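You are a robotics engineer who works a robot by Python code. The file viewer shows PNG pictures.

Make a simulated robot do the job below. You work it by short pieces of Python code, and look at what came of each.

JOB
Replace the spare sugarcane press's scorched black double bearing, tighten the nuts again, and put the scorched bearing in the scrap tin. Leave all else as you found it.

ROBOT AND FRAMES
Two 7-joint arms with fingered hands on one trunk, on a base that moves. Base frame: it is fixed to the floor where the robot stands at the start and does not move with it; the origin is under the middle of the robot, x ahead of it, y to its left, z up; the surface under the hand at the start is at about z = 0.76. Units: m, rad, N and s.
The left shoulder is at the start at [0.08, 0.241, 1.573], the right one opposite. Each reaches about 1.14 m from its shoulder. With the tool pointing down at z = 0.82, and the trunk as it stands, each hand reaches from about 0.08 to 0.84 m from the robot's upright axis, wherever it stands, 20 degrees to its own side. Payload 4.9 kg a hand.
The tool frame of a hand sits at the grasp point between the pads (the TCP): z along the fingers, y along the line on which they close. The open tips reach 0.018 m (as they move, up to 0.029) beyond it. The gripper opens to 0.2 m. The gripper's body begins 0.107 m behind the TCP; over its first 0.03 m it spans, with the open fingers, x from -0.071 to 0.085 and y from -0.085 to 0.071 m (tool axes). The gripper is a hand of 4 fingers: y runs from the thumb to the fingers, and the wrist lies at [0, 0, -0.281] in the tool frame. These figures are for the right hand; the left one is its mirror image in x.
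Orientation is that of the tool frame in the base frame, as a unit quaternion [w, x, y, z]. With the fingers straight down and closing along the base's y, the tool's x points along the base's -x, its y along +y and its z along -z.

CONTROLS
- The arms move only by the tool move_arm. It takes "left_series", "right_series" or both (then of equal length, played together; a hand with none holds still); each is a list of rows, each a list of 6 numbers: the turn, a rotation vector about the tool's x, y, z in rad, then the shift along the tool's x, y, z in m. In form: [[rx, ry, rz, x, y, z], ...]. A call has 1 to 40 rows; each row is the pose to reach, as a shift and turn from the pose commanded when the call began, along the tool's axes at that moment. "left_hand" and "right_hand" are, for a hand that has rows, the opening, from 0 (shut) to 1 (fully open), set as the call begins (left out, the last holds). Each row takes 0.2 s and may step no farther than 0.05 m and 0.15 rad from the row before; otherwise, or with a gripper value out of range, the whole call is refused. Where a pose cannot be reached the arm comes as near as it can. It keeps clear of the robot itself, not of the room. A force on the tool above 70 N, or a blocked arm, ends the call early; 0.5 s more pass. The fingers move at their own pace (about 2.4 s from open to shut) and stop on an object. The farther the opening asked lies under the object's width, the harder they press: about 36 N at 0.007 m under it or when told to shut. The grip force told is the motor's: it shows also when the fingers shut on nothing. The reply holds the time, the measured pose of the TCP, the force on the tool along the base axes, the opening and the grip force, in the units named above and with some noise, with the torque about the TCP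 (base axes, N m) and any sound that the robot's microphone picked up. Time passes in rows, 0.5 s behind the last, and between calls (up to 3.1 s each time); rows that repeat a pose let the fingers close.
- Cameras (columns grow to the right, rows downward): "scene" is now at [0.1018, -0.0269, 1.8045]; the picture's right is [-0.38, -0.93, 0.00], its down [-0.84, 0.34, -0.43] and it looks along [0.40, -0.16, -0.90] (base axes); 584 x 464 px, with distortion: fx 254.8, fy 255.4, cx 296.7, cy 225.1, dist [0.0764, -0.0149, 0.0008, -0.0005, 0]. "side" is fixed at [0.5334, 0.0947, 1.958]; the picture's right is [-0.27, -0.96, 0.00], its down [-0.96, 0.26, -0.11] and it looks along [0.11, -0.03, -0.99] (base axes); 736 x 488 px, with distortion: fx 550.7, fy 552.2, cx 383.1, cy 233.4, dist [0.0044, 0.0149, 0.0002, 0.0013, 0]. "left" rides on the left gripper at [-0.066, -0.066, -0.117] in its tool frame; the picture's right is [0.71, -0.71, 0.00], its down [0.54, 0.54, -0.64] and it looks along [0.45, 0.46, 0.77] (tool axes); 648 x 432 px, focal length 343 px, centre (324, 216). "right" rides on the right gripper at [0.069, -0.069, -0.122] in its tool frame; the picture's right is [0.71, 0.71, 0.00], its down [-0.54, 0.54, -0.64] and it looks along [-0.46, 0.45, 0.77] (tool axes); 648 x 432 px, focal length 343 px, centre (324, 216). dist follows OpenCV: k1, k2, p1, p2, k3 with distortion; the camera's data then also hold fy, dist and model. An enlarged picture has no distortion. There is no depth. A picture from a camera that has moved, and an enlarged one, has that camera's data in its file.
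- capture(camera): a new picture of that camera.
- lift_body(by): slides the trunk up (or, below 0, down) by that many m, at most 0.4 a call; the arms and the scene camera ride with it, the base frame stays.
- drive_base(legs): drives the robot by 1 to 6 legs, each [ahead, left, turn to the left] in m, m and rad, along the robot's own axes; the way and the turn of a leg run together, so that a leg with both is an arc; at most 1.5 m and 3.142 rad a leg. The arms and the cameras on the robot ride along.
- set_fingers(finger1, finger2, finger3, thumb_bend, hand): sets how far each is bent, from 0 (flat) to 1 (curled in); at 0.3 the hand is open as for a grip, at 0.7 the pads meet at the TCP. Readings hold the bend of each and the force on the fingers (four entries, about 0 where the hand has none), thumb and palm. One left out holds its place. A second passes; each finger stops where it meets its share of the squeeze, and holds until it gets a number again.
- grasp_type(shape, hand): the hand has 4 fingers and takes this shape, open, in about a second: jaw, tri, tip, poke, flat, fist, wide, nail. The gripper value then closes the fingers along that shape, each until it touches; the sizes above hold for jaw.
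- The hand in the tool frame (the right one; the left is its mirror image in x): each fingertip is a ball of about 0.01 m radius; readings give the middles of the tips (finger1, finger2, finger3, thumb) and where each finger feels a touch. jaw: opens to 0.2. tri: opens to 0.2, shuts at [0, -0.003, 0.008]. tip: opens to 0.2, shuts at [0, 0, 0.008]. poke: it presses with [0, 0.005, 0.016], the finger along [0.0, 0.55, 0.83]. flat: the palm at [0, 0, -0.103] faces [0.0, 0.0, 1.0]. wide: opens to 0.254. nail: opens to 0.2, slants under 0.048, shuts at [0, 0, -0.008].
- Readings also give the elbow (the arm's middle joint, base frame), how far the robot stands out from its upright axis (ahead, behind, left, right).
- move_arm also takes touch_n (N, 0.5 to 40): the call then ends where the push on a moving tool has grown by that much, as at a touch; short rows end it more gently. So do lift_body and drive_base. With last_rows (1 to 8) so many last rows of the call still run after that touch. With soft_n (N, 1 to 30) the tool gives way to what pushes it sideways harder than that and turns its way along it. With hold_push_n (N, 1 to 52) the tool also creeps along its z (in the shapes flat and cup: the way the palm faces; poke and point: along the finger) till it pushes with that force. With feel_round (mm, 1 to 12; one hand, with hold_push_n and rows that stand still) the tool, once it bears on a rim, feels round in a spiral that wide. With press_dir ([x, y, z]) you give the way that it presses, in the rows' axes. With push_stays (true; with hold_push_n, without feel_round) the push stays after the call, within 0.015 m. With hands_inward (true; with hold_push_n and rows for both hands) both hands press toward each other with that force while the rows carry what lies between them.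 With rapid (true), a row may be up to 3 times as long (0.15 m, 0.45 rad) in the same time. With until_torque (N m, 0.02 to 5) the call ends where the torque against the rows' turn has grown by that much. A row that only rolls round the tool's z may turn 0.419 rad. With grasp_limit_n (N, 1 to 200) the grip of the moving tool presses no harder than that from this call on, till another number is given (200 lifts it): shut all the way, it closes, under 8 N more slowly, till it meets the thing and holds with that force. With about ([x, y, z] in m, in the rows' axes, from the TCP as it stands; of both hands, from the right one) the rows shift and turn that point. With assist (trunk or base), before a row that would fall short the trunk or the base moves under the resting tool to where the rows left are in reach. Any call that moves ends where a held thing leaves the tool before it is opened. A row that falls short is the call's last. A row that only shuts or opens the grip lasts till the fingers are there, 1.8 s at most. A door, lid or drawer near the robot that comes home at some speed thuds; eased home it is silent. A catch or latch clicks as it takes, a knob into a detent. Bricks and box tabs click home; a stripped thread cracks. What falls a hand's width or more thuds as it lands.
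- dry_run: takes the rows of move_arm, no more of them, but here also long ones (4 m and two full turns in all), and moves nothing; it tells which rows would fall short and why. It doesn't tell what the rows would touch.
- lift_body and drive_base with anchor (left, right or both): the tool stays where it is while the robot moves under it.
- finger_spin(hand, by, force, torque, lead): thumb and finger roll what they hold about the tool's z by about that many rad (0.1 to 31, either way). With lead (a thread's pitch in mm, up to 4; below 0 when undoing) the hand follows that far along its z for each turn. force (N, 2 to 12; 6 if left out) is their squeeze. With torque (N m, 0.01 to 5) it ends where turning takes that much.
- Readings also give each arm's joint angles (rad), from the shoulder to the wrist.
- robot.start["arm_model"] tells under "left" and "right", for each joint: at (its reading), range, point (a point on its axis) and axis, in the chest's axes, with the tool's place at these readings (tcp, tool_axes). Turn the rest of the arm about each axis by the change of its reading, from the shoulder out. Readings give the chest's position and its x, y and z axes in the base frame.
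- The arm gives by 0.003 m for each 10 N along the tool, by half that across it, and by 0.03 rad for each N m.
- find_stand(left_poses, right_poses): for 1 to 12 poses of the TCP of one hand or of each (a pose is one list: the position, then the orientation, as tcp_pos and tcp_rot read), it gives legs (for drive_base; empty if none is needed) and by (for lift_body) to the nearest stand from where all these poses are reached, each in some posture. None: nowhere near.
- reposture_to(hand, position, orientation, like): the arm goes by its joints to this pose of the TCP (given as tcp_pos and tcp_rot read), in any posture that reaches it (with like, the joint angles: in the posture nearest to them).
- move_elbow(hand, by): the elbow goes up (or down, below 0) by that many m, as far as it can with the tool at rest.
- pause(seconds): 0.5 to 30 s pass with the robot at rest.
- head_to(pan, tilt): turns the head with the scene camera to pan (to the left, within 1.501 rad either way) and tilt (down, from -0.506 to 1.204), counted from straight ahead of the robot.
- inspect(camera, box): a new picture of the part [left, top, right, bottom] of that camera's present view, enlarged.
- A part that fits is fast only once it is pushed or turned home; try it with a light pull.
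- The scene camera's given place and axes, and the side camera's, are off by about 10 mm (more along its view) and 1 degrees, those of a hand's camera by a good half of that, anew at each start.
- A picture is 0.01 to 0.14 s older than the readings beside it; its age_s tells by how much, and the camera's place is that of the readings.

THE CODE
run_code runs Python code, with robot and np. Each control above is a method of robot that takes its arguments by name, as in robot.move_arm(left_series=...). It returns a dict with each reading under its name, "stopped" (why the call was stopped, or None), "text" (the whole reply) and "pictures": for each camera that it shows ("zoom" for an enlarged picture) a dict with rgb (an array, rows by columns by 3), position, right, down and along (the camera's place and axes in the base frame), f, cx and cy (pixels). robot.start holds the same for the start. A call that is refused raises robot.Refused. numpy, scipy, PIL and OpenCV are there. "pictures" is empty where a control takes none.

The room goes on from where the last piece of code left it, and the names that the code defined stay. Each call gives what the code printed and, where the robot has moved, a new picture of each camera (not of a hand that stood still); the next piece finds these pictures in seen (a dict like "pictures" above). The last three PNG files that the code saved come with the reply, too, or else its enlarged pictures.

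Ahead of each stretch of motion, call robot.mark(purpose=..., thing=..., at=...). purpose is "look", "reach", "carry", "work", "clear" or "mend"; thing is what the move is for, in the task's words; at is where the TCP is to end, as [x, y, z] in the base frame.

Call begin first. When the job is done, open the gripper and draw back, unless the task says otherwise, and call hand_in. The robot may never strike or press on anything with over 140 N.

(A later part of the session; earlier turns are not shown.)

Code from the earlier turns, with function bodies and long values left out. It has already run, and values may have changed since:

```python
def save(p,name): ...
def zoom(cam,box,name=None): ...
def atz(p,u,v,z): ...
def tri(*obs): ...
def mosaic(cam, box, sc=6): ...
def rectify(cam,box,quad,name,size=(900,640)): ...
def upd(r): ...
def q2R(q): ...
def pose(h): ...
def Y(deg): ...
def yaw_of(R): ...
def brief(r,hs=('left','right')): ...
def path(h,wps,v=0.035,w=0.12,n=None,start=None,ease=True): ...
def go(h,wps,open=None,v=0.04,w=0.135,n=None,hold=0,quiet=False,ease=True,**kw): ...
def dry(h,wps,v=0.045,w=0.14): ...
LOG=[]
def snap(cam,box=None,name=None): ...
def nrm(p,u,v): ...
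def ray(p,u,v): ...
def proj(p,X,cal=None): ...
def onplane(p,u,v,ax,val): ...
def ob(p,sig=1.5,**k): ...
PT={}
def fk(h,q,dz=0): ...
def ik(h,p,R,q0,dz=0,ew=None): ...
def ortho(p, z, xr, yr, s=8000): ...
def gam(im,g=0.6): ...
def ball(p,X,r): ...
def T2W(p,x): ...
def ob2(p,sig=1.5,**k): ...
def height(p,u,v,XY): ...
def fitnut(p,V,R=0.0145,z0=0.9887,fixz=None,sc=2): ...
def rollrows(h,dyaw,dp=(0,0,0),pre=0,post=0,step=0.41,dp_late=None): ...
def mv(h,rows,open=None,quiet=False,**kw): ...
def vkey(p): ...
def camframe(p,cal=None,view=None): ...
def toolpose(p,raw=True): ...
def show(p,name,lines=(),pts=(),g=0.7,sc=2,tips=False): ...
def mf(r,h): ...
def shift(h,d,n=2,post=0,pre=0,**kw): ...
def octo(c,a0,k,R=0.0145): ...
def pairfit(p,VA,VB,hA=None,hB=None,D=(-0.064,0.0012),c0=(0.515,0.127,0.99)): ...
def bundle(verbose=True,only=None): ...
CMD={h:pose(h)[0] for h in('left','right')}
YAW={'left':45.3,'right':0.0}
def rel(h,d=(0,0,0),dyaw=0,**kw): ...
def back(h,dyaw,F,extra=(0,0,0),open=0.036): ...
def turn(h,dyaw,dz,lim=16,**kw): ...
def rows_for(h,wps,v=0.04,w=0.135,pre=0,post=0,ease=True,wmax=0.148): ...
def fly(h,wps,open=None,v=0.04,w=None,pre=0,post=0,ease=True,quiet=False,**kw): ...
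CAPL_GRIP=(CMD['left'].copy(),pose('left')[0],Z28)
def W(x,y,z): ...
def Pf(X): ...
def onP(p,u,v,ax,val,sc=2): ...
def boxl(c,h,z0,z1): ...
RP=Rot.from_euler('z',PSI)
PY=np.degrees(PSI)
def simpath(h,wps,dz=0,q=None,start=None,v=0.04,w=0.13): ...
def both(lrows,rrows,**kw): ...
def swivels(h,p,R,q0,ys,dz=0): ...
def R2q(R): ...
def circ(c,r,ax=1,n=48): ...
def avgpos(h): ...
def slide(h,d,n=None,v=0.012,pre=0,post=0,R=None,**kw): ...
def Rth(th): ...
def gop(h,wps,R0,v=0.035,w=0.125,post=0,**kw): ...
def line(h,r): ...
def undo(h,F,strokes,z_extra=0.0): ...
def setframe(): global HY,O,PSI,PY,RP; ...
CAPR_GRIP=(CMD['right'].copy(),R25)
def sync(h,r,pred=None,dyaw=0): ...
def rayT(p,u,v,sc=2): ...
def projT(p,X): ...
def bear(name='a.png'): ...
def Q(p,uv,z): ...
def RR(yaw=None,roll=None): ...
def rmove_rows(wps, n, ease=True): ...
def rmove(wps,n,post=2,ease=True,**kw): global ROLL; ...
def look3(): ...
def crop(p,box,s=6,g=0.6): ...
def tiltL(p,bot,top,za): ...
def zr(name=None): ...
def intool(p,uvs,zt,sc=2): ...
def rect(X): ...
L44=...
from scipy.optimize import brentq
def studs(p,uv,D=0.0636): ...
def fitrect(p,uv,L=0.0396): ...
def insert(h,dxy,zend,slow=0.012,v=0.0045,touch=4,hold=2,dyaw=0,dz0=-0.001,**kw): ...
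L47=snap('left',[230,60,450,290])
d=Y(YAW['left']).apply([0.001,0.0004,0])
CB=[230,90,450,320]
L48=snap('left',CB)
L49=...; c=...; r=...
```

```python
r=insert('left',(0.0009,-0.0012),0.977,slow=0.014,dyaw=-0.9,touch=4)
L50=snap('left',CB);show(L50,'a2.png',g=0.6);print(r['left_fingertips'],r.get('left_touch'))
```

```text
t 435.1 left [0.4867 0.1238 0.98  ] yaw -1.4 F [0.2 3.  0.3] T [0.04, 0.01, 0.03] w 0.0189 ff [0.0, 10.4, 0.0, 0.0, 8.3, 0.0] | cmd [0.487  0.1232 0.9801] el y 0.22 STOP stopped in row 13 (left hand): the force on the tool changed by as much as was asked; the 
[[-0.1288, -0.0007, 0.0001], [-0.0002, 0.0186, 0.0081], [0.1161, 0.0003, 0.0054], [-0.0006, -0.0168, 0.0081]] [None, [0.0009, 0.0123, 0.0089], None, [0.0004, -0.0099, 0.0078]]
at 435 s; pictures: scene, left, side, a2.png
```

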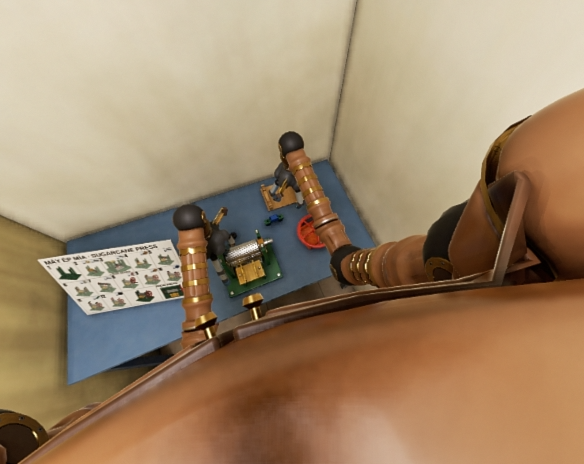

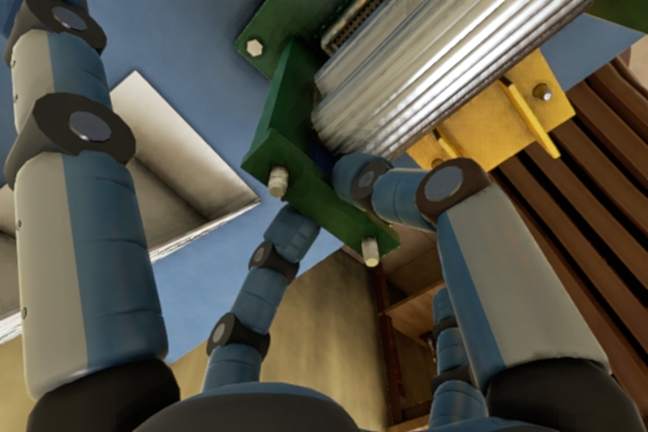

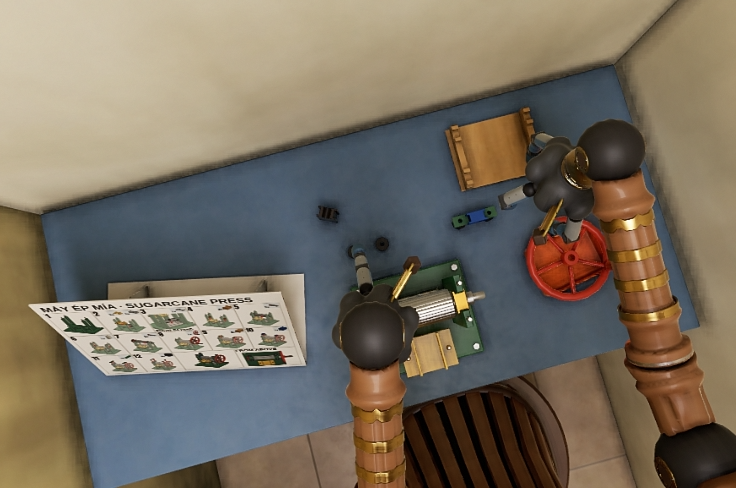

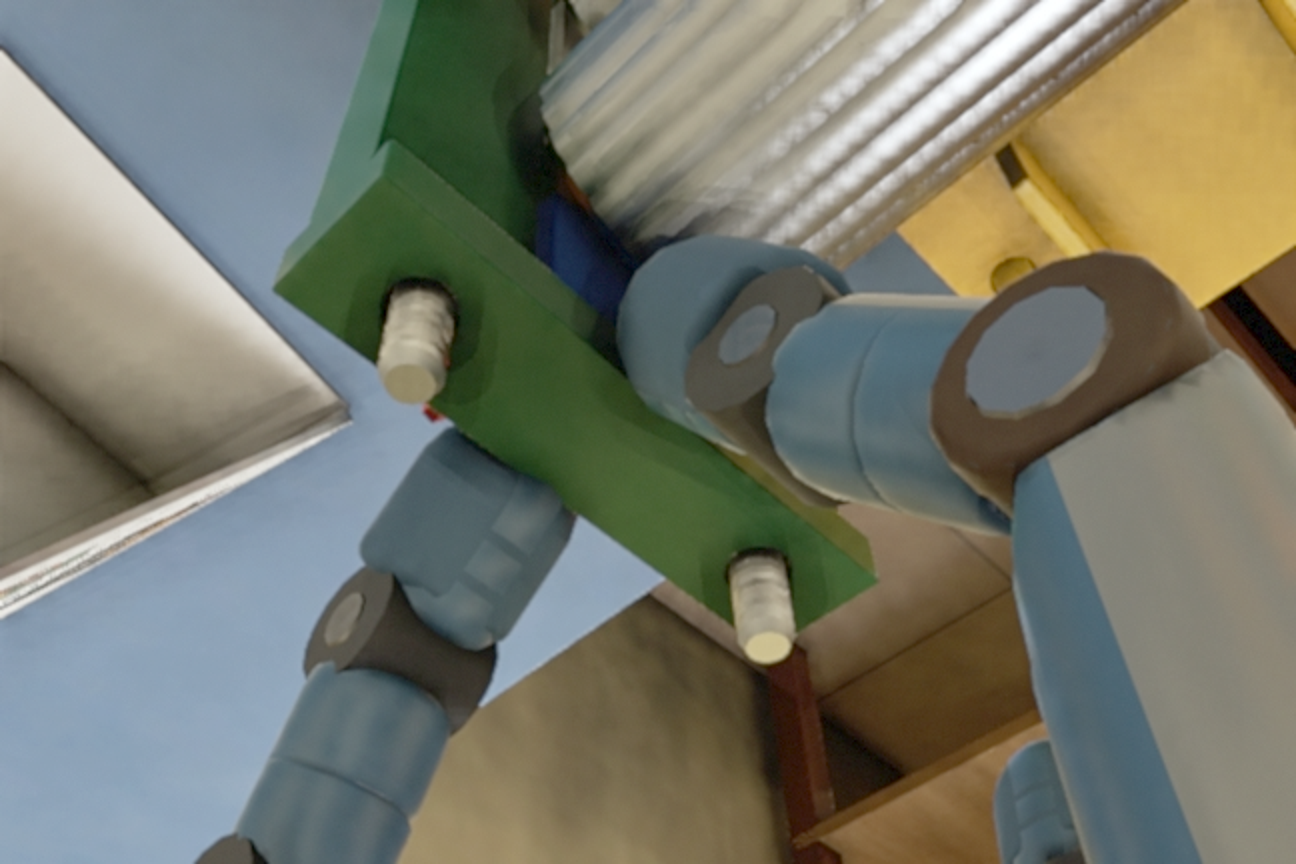

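```python
print(studs(L50,[(411,381),(768,646)]))
n=snap('side',[340,230,400,265]);show(n,'a1.png',g=0.6)
print([(i,p['cam'],round(p['f']),np.round(p['tcp'][0],4).tolist()) for i,p in enumerate(LOG[:75]) if 'tcp' in p])
```

```text
(array([ 0.0022,  0.0019, -0.0105]), np.float64(-0.3960870817365574))
[(0, 'left', 343, [0.7045, 0.3112, 1.052]), (1, 'right', 343, [0.6992, -0.2728, 1.114]), (2, 'left', 343, [0.5977, 0.1242, 1.0559]), (3, 'left', 871, [0.5977, 0.1242, 1.0559]), (4, 'left', 887, [0.5977, 0.1242, 1.0559]), (5, 'left', 638, [0.5977, 0.1242, 1.0559]), (7, 'left', 343, [0.5975, 0.1244, 1.0555]), (8, 'left', 343, [0.5154, 0.1269, 1.0277]), (9, 'left', 926, [0.5154, 0.1269, 1.0277]), (10, 'left', 801, [0.5154, 0.1269, 1.0277]), (11, 'left', 652, [0.5154, 0.1269, 1.0277]), (12, 'left', 987, [0.5154, 0.1269, 1.0277]), (13, 'left', 1058, [0.5154, 0.1269, 1.0277]), (14, 'left', 926, [0.5122, 0.129, 0.9926]), (15, 'left', 926, [0.5154, 0.1249, 0.9926]), (16, 'left', 823, [0.5141, 0.1289, 1.0189]), (17, 'left', 966, [0.5141, 0.1289, 1.0189]), (18, 'left', 689, [0.5141, 0.1289, 1.0189]), (19, 'left', 1742, [0.5141, 0.1289, 1.0189]), (21, 'right', 2116, [0.6985, -0.2717, 1.2038]), (22, 'right', 1066, [0.6985, -0.2717, 1.2038]), (23, 'left', 987, [0.5143, 0.1255, 0.9953]), (24, 'left', 987, [0.5153, 0.127, 0.9959]), (25, 'left', 926, [0.5158, 0.1256, 0.997]), (26, 'left', 1139, [0.5158, 0.1256, 0.997]), (27, 'left', 511, [0.5158, 0.1256, 0.997]), (28, 'left', 1097, [0.5158, 0.1256, 0.997]), (29, 'left', 1097, [0.5156, 0.1258, 0.9977]), (30, 'left', 1097, [0.5157, 0.126, 0.998]), (31, 'left', 343, [0.5157, 0.126, 0.998]), (32, 'left', 1097, [0.5157, 0.1278, 1.0006]), (33, 'left', 1097, [0.5163, 0.1265, 1.0012]), (34, 'left', 1097, [0.6367, 0.1341, 0.7939]), (35, 'left', 343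, [0.6367, 0.1341, 0.7939]), (36, 'left', 1097, [0.6358, 0.1354, 0.7793]), (37, 'left', 1097, [0.6363, 0.1367, 0.7806]), (38, 'left', 926, [0.4501, 0.1275, 1.0225]), (39, 'left', 1097, [0.4523, 0.1256, 0.9957]), (40, 'left', 1097, [0.4539, 0.128, 0.9965]), (41, 'left', 1097, [0.4519, 0.1262, 0.9981]), (42, 'left', 1097, [0.4523, 0.1252, 1.0]), (43, 'left', 1097, [0.4529, 0.1249, 1.0015]), (44, 'left', 1097, [0.6363, 0.0745, 0.7791]), (45, 'left', 926, [0.4826, 0.1265, 1.0109]), (46, 'left', 343, [0.4826, 0.1265, 1.0109]), (48, 'left', 926, [0.4844, 0.1271, 0.9809]), (49, 'left', 926, [0.4861, 0.1282, 1.0098]), (50, 'left', 780, [0.638, 0.1048, 0.8081]), (51, 'left', 780, [0.6349, 0.1031, 0.7905]), (53, 'left', 780, [0.6337, 0.1029, 0.7911]), (54, 'left', 871, [0.4852, 0.1252, 1.0001]), (55, 'left', 1058, [0.4847, 0.1267, 0.97]), (56, 'left', 1058, [0.485, 0.1256, 0.9703]), (57, 'left', 705, [0.4835, 0.1265, 1.0247]), (58, 'left', 780, [0.6344, 0.1024, 0.8266]), (61, 'left', 780, [0.6372, 0.1056, 0.8146]), (62, 'left', 780, [0.6361, 0.1054, 0.8136]), (65, 'right', 926, [0.6987, -0.2728, 1.2033]), (66, 'right', 343, [0.6481, -0.2439, 1.1679]), (67, 'right', 343, [0.6492, -0.2423, 1.1097]), (68, 'right', 343, [0.4807, -0.1188, 0.9254]), (69, 'right', 1646, [0.4807, -0.1188, 0.9254]), (70, 'right', 846, [0.4807, -0.1188, 0.9254]), (71, 'right', 343, [0.4836, -0.0673, 0.9233]), (72, 'right', 343, [0.4841, -0.0651, 0.922]), (73, 'right', 1646, [0.4841, -0.0651, 0.922])]
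at 435 s; pictures: a1.png
```

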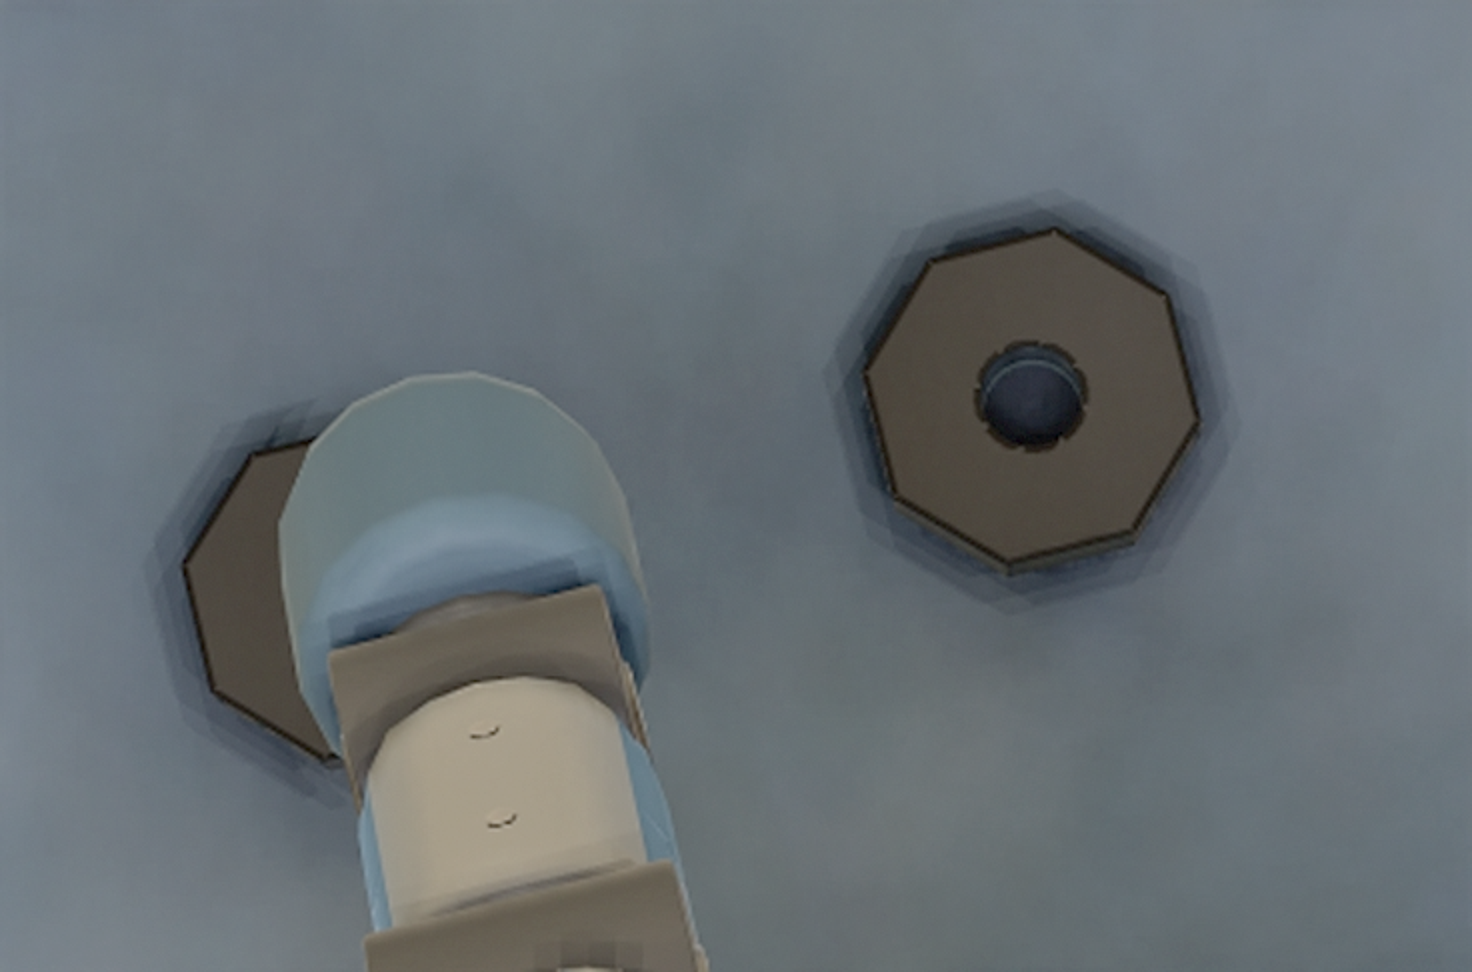

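```python
robot.mark(purpose='reach',thing='nut for the left far stud',at=[0.636,0.1355,0.781])
c=CMD['left'].copy()
r=fly('left',[(c[0],c[1],1.005),(c[0]+0.035,c[1]-0.002,1.024,3),(0.615,0.115,1.0,15)],open=0.04,pre=2,v=0.03)
r=upd(robot.grasp_type(shape='jaw',hand='left'))
r=fly('left',[(0.634,0.13,0.93,32),(0.636,0.1355,0.85,45),(0.636,0.1355,0.803,45.3)],open=0.04,v=0.02,post=2)
NB=[285,150,395,285]
L51=snap('left',[260,110,400,270]);show(L51,'a1.png',g=0.5)
show(LOG[37],'a2.png',g=0.5,sc=2);show(LOG[33],'a3.png',g=0.5,sc=2)
```

```text
t 438.2 left [0.6132 0.1152 1.0021] yaw 15.1 F [-1.2  0.1  0.6] T [-0.02, 0.0, 0.0] w 0.0413 ff [0.0, 0.0, 0.0, 0.1, 0.1, 0.0] | cmd [0.6144 0.115  1.0004] el y 0.26 
t 442.3 left [0.6363 0.1336 0.8031] yaw 45.3 F [ 0.1 -0.  -0.1] T [0.0, -0.01, -0.05] w 0.042 ff [0.1, 0.0, 0.0, 0.1, 0.0, 0.1] | cmd [0.6362 0.1348 0.8032] el y 0.25
at 442 s; pictures: scene, left, side, a1.png, a2.png, a3.png
```

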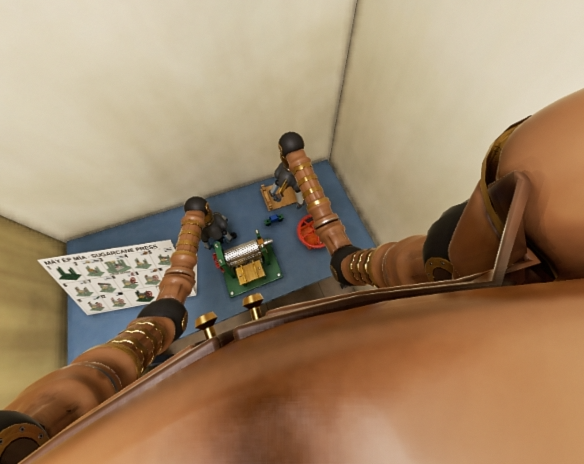

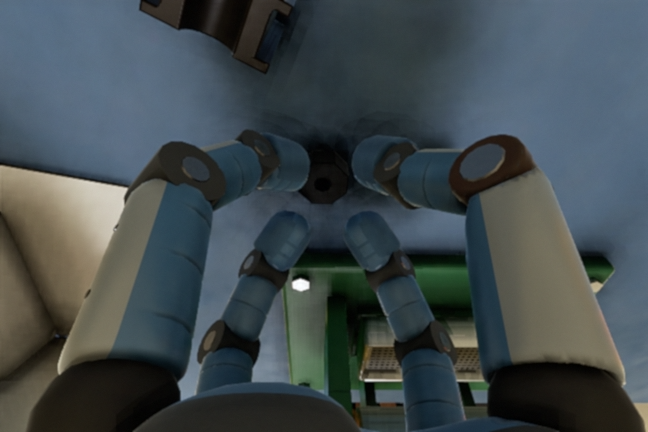

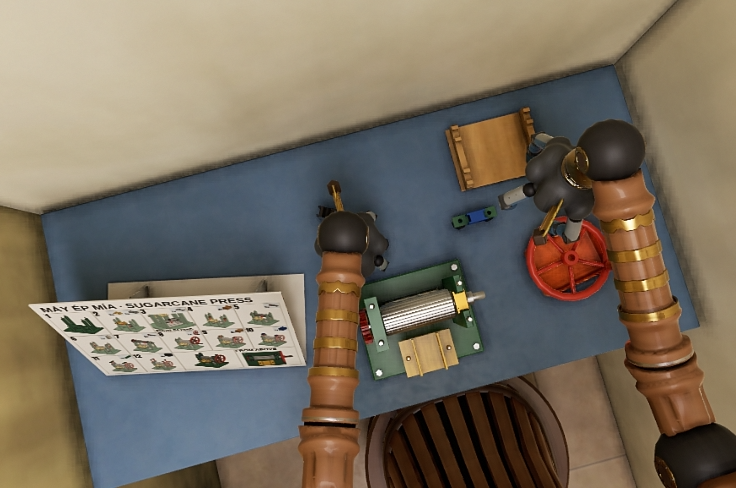

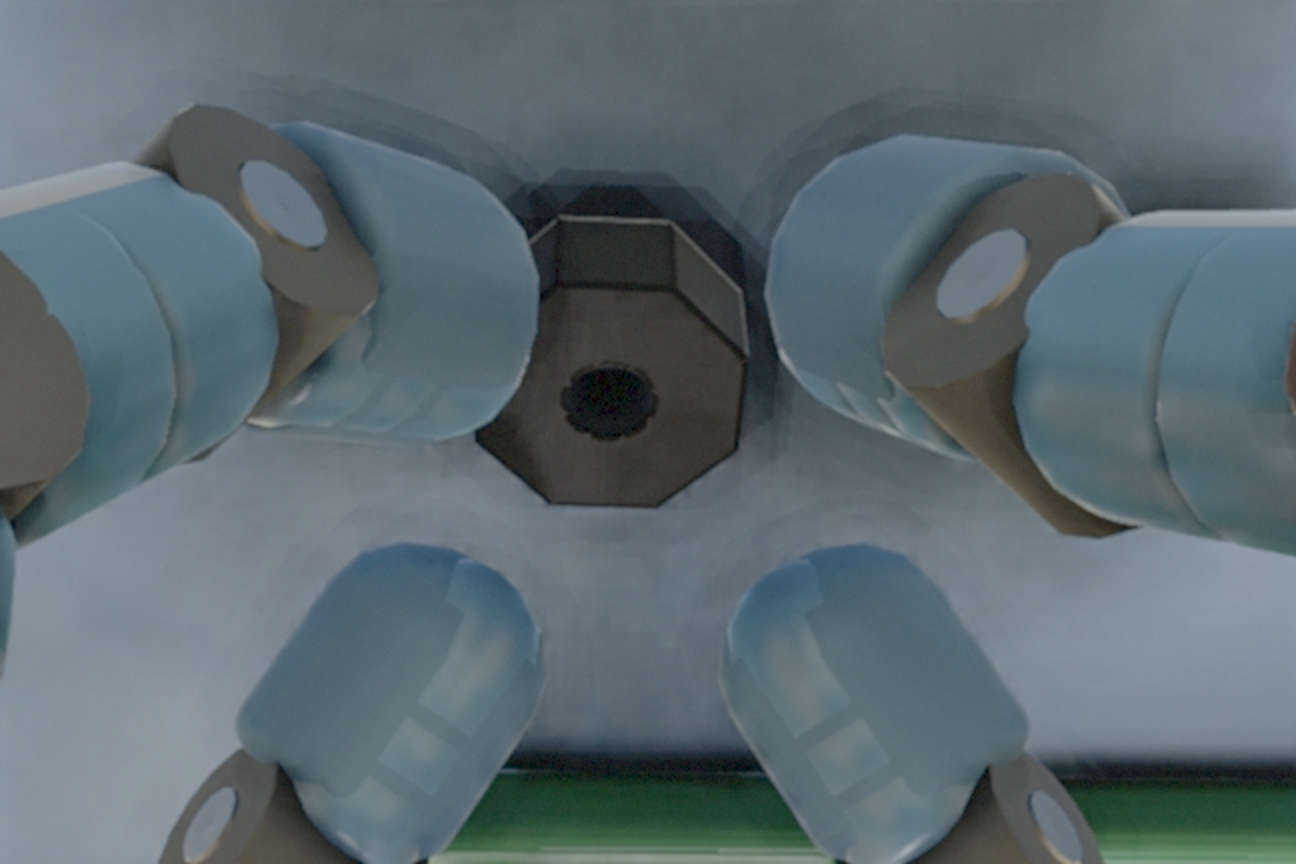

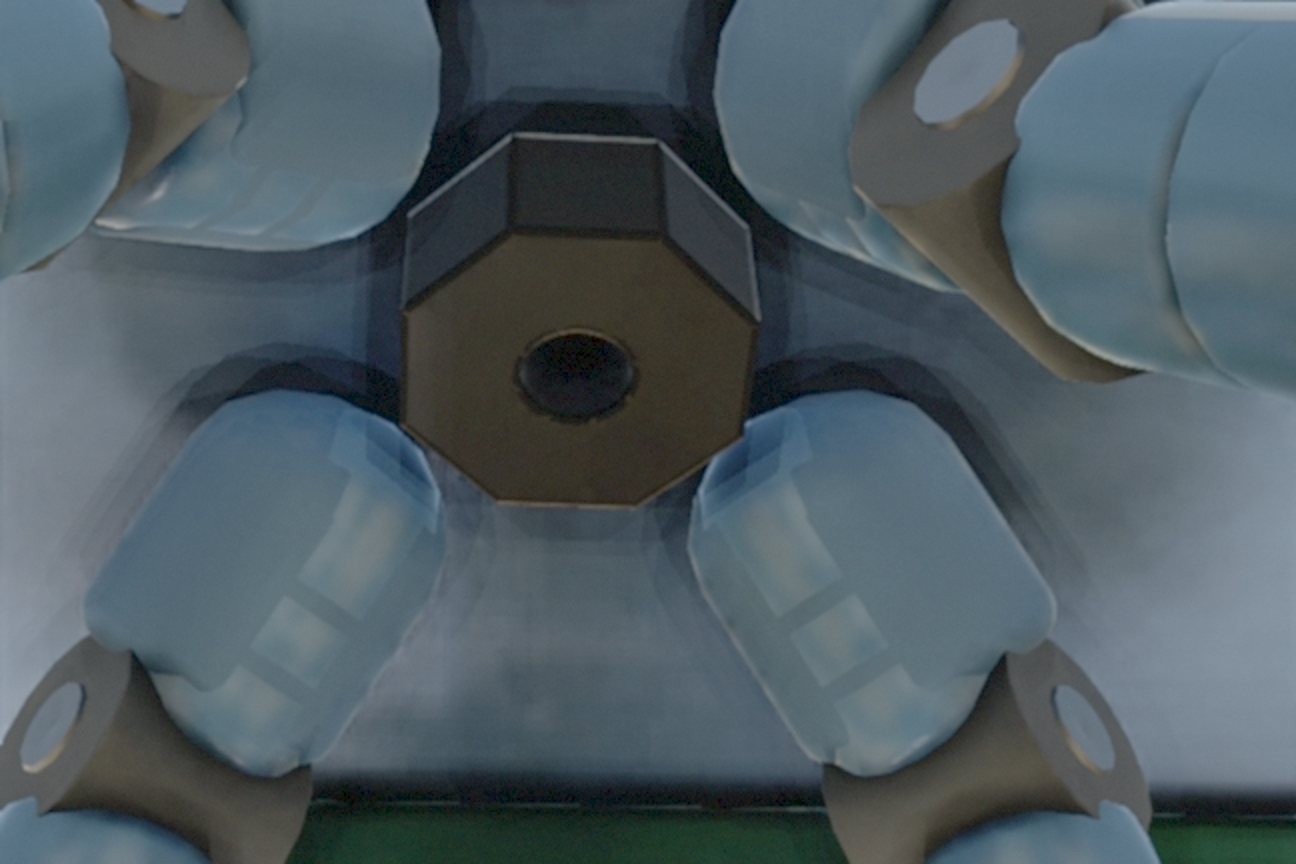

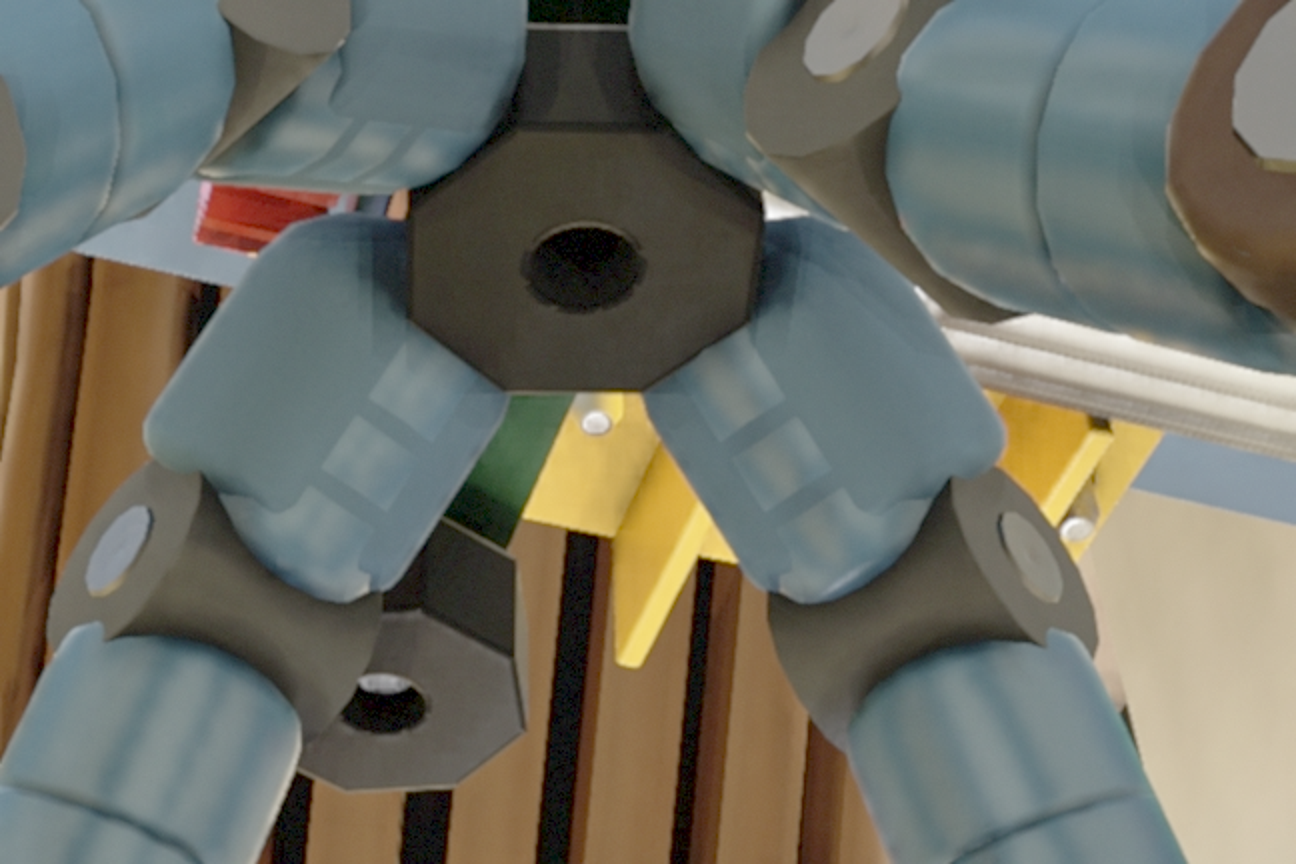

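```python
def nutfit(p,uv,hole):
    # uv: corners of the top octagon in order (any count, consecutive)
    def f(z):
        X=intool(p,uv,z);c=intool(p,[hole],z)[0];return np.linalg.norm(X-c,axis=1).mean()-0.0145
    z=brentq(f,-0.05,0.1);X=intool(p,uv,z);c=intool(p,[hole],z)[0];a=np.angle(np.mean(np.exp(8j*np.arctan2(X[:,1]-c[1],X[:,0]-c[0]))*-1))/8
    return (c*1000).round(1),round(np.degrees(a),1)
print(nutfit(L51,[(675,287),(747,358),(738,447),(659,506),(549,503),(476,436)],(609,400)),intool(L51,[(609,400)],0.0246))
print(nutfit(LOG[37],[(510,231),(664,236),(759,323),(638,505),(497,501),(402,423),(403,313)],(576,375)))
print(nutfit(LOG[33],[(510,128),(660,128),(762,208),(752,318),(645,391),(505,391),(409,318),(409,205)],(584,267)))
```

```text
(array([-1.8,  2. , 23. ]), np.float64(2.2)) [[-0.001   0.0028  0.0246]]
(array([-0.2, -0.6,  1.2]), np.float64(2.1))
(array([1.8, 0.5, 1.4]), np.float64(0.2))
at 442 s; pictures: none, as the robot has not moved
```

```python
def shift(h,tx,ty): d=Y(YAW[h]).apply([tx,ty,0]);return np.array([d[0],d[1],0])
c=CMD['left']+shift('left',-0.0008,0.0018)
r=fly('left',[(c[0],c[1],0.781,YAW['left']-1.5)],v=0.01)
r=mv('left',[[0.]*6],open=0.0,grasp_limit_n=14,quiet=True);line('left',r);print(r['left_fingertips'])
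if 0.022<r['left_width']<0.03:
    robot.mark(purpose='carry',thing='nut for the left far stud',at=[0.5165,0.1251,1.001])
    c=CMD['left'].copy();s=PT['sLF']
    r=fly('left',[(c[0],c[1],0.82,45),(0.63,0.133,0.94,50),(0.60,0.131,1.01,55),(0.54,0.127,1.028,57),(s[0]+0.001,s[1],1.024,57),(s[0],s[1],1.015,57)],v=0.028,post=3)
    L52=snap('left',[250,130,430,310]);show(L52,'a1.png',g=0.55,pts=[PT['sLF'],PT['sLN']]);print(r['left_joint angles'],r["left joints allow a turn about the tool's z of"])
```

```text
t 443.5 left [0.6359 0.1363 0.7821] yaw 43.7 F [ 0.5 -0.5  0.2] T [-0.03, 0.01, 0.06] w 0.0405 ff [0.1, 0.0, 0.0, 0.0, 0.0, 0.0] | cmd [0.6357 0.1365 0.7811] el y 0.25 
t 444.9 left [0.6358 0.1362 0.782 ] yaw 43.7 F [-0.  -0.   0.3] T [0.0, 0.03, 0.01] w 0.0224 ff [8.8, 9.5, 9.0, 0.0, 9.9, 0.1] | cmd [0.6357 0.1365 0.7811] el y 0.25 
[[-0.0199, 0.0002, 0.0083], [-0.0004, 0.0219, 0.008], [0.0207, -0.0001, 0.0078], [0.0004, -0.0204, 0.0085]]
t 448.6 left [0.5142 0.1287 1.0166] yaw 56.9 F [-0.1 -0.1 -0.4] T [-0.01, 0.0, 0.01] w 0.0239 ff [9.1, 9.8, 10.3, 0.0, 9.3, 0.0] | cmd [0.5158 0.1261 1.0156] el y 0.23 
[0.25, 0.003, -0.504, 1.936, 0.003, -1.93, 2.817] [5.76, -0.175]
at 449 s; pictures: scene, left, side, a1.png
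```

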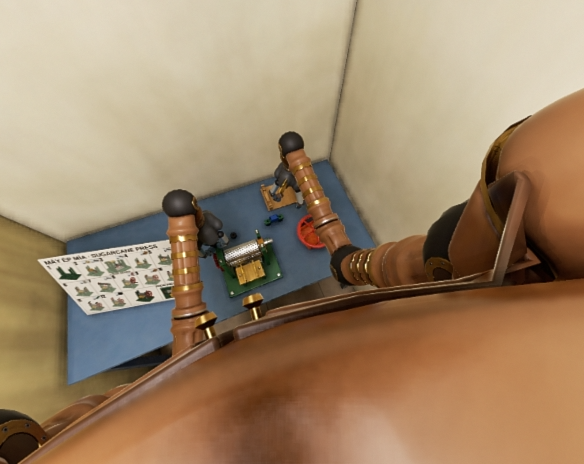

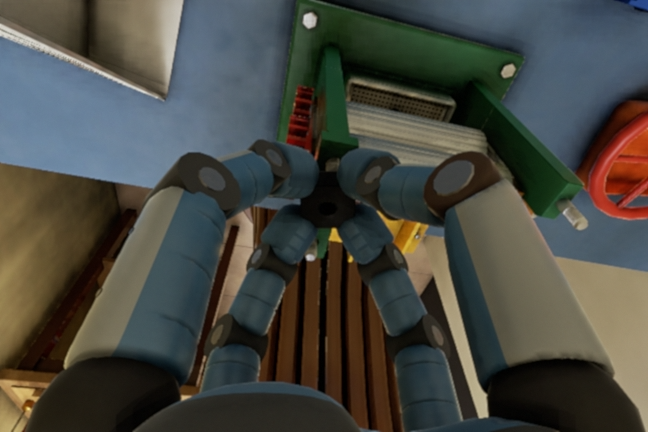

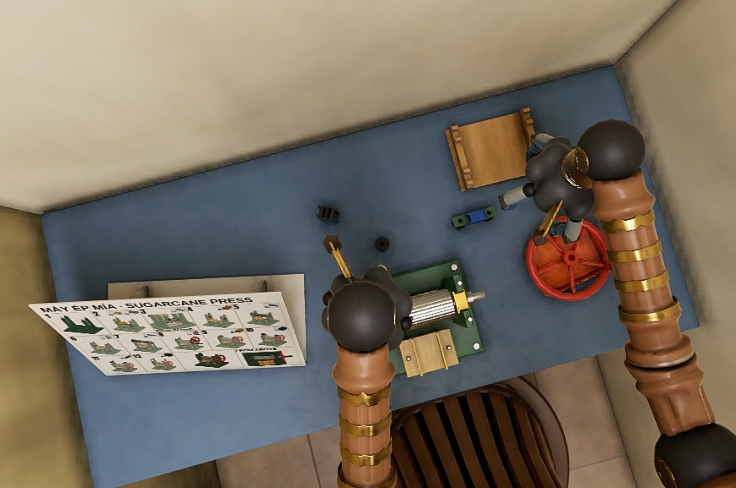

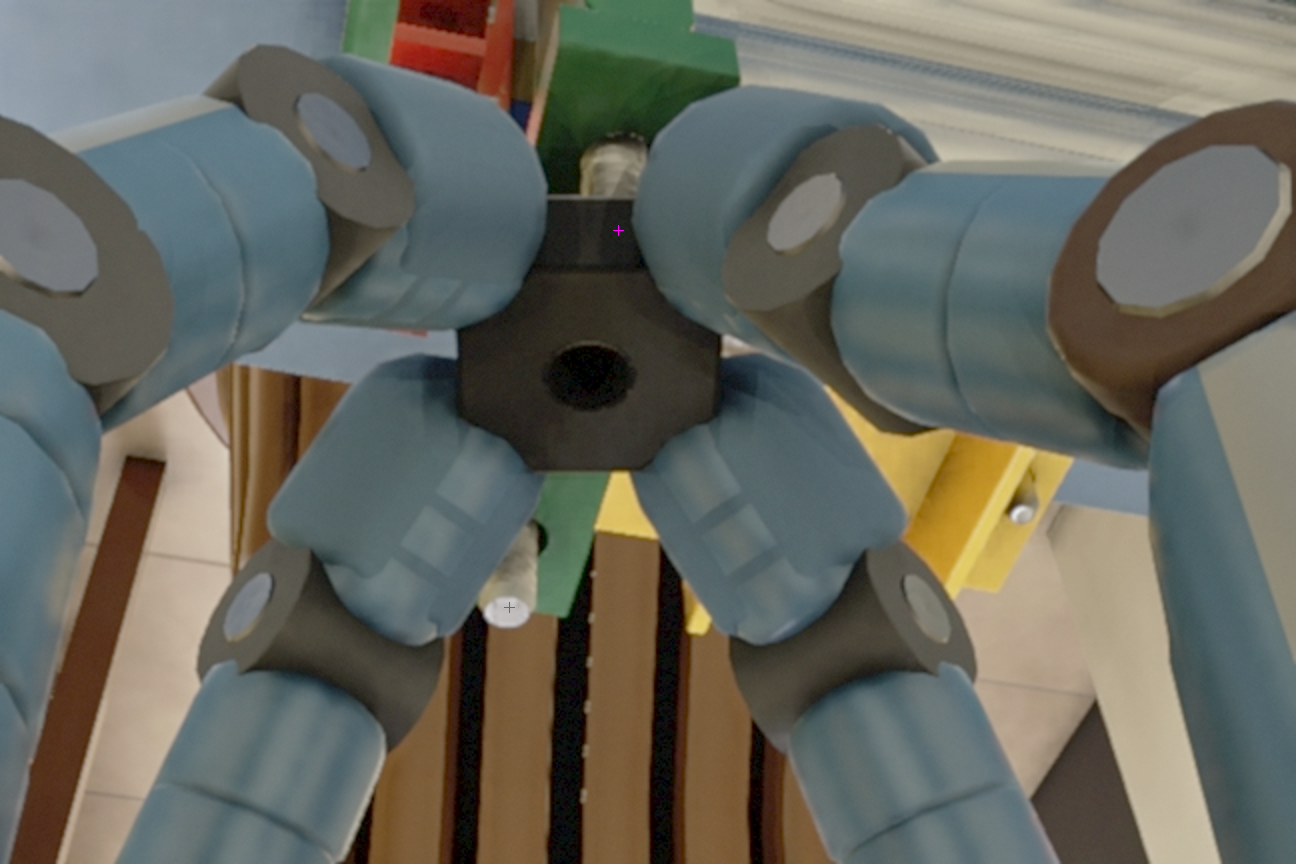

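```python
def w2t(h,v): return Y(YAW[h]).inv().apply(v)
print('nut',nutfit(L52,[(530,271),(645,271),(720,333),(716,412),(640,470),(535,470),(462,412),(459,330)],(589,375)),intool(L52,[(589,375)],0.0035))
dx=w2t('left',RP.apply([0.0636,0,0]))
for zT in (1.0155,1.0165):
    print(zT,((intool(L52,[(507,613)],zT-.991)[0]+dx)*1000).round(1),(intool(L52,[(616,163)],zT-.977)[0]*1000).round(1))
print(avgpos('left'),CMD['left'])
```

```text
nut (array([0.7, 1. , 3.6]), np.float64(-0.4)) [[0.0006 0.0009 0.0035]]
1.0155 [ 1.2 -3.6 24.5] [ 0.2 -4.4 38.5]
1.0165 [ 1.9 -2.8 25.5] [ 0.6 -4.  39.5]
[0.5141 0.1284 1.0169] [0.5158 0.1261 1.0156]
at 449 s; pictures: none, as the robot has not moved
```

```python
d=shift('left',-0.0001,-0.0021)
CMD['left']=np.array([s[0],s[1],1.015])
r=insert('left',d[:2],0.996,slow=0.02,touch=4)
L53=snap('left',[250,130,430,310]);show(L53,'a1.png',g=0.55,pts=[PT['sLF'],PT['sLN']]);print(r['left_fingertips'])
```

```text
t 450.4 left [0.5176 0.1256 1.01  ] yaw 56.6 F [ 0.2 -0.9 -1.3] T [0.0, 0.0, -0.01] w 0.0239 ff [9.9, 11.0, 11.8, 0.1, 11.4, 0.1] | cmd [0.5178 0.126  1.0103] el y 0.23 STOP stopped in row 6 (left hand): the force on the tool changed by as much as was asked; the c
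[[-0.021, -0.0002, 0.007], [0.0001, 0.0205, 0.0076], [0.0207, -0.0001, 0.0078], [-0.0003, -0.0213, 0.0083]]
at 450 s; pictures: scene, left, side, a1.png
```

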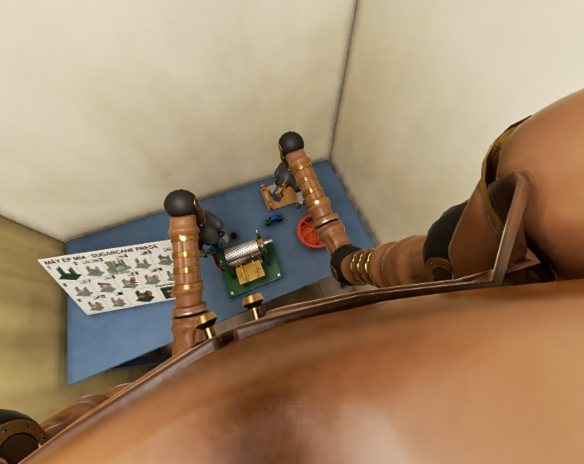

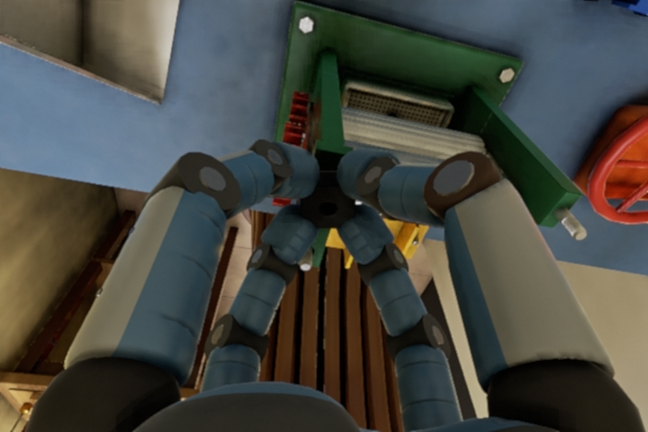

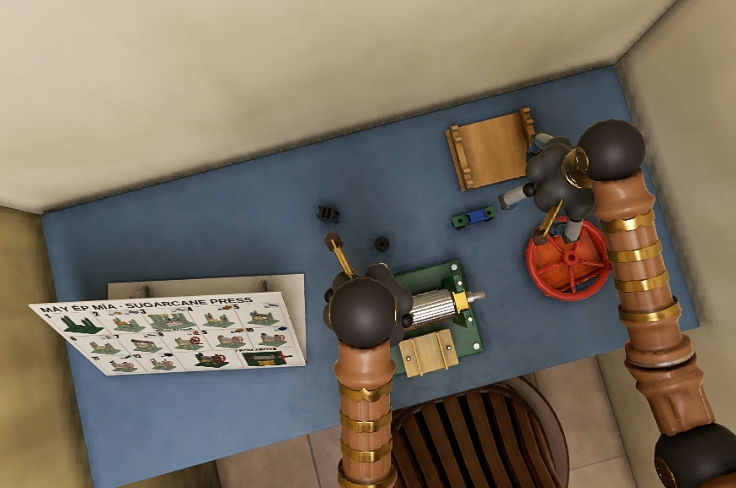

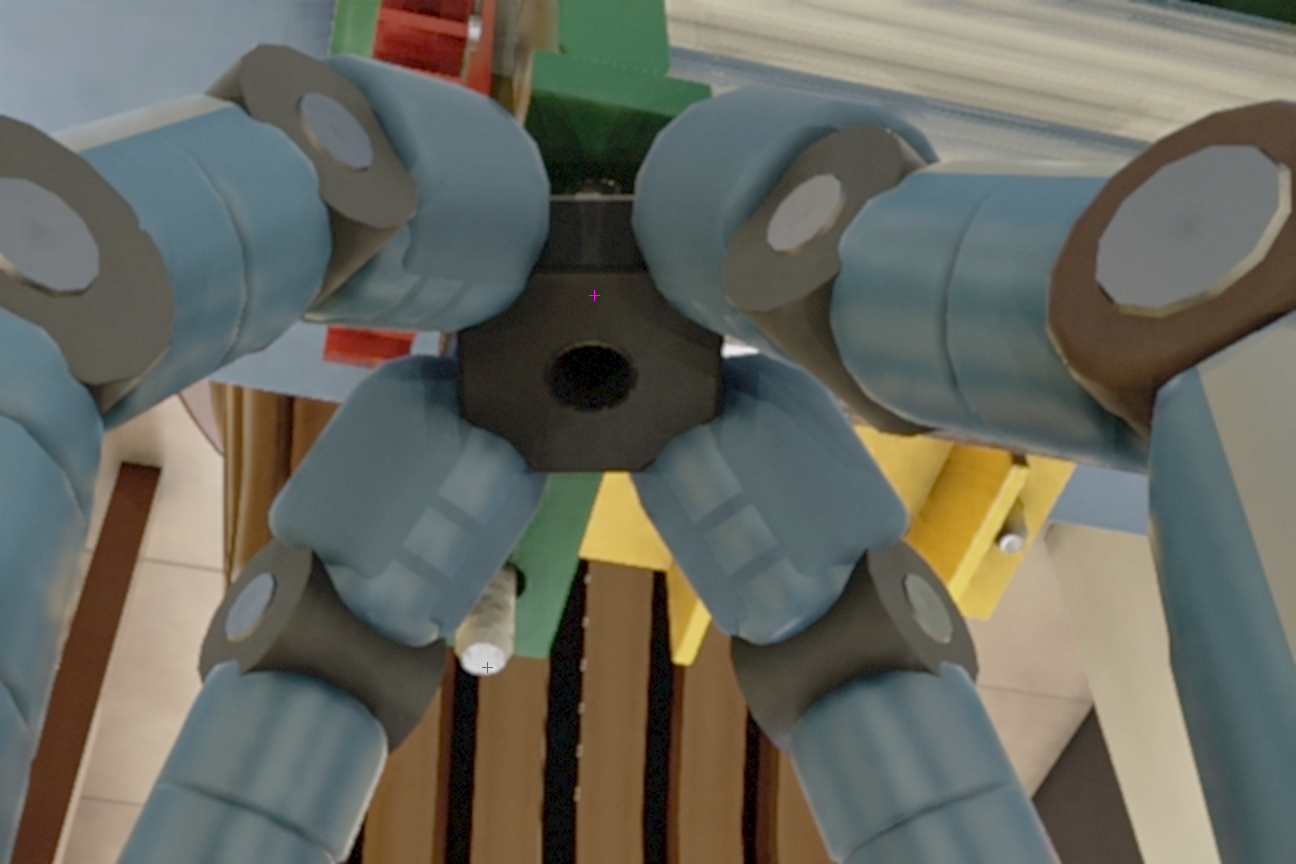

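```python
dx=w2t('left',RP.apply([0.0636,0,0]))
for zT in (1.0095,1.0105,1.0115):
    print(zT,((intool(L53,[(484,658)],zT-.991)[0]+dx)*1000).round(1),(intool(L53,[(598,206)],zT-.977)[0]*1000).round(1))
print(intool(L53,[(592,376)],0.0035),YAW['left'],pose('left')[1].apply([0,0,1]))
# reference: nut free on the stud when it was taken off
p=LOG[33];print('ref near nut top',(intool(p,[(384,706)],1.0012-.9945)[0]*1000).round(1),yaw_of(p['tcp'][1]))
```

```text
1.0095 [ 0.5  0.4 18.5] [ 0.2 -1.3 32.5]
1.0105 [ 1.3  1.3 19.5] [ 0.6 -0.9 33.5]
1.0115 [ 2.   2.1 20.5] [ 1.1 -0.4 34.5]
[[0.0009 0.0007 0.0035]] 56.56315211957161 [ 0.0028 -0.0053 -1.    ]
ref near nut top [31.4 55.8  6.7] 60.82619923463984
at 450 s; pictures: none, as the robot has not moved
```

```python
robot.mark(purpose='work',thing='nut for the left far stud',at=[0.5165,0.1251,0.997])
r=mv('left',[[0.]*6]*3,quiet=True,hold_push_n=4,feel_round=2.5)
sync('left',r);line('left',r);print(r['text'][-600:])
L54=snap('left',[250,130,430,310]);show(L54,'a1.png',g=0.55,pts=[PT['sLF'],PT['sLN']]);print(r['left_fingertips'])
```

```text
t 468.6 left [0.5164 0.126  0.9998] yaw 56.7 F [-0.4 -0.4  2.6] T [-0.02, -0.01, 0.0] w 0.0239 ff [12.4, 14.4, 14.1, 0.0, 14.3, 0.0] | cmd [0.5174 0.1261 0.9995] el y 0.23 
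    ['the left tool went since the first touch: [-0.0003, 0.0001, -0.0003]']
603, 0.0001, 0.0085], [-0.0001, -0.0594, 0.0075]]
right_joint angles: [-0.052, 0.202, 0.033, 1.597, -0.002, -1.792, 0.016]
right_elbow: [0.2083, -0.2334, 1.207]
left joints allow a turn about the tool's z of: [5.76, -0.175]
the left tool went since the first touch: [-0.0003, 0.0001, -0.0003]
trunk travel left (down, up): [-0.654, 0.186]
robot x, y, heading: [-0.0005, -0.0028, -0.002]
stands out: [0.728, 0.3, 0.334, 0.329]
chest position: [0.0044, -0.0003, 1.6367]
chest axes: [[1.0, 0.0001, -0.0029], [-0.0001, 1.0, 0.0004], [0.0029, -0.0004, 1.0]]
head pan, tilt: [-0.389, 1.121]
stops so far: 1
[[-0.021, -0.0002, 0.007], [-0.0001, 0.0203, 0.0083], [0.0208, -0.0007, 0.0082], [-0.0003, -0.0213, 0.0083]]
at 469 s; pictures: scene, left, side, a1.png
```

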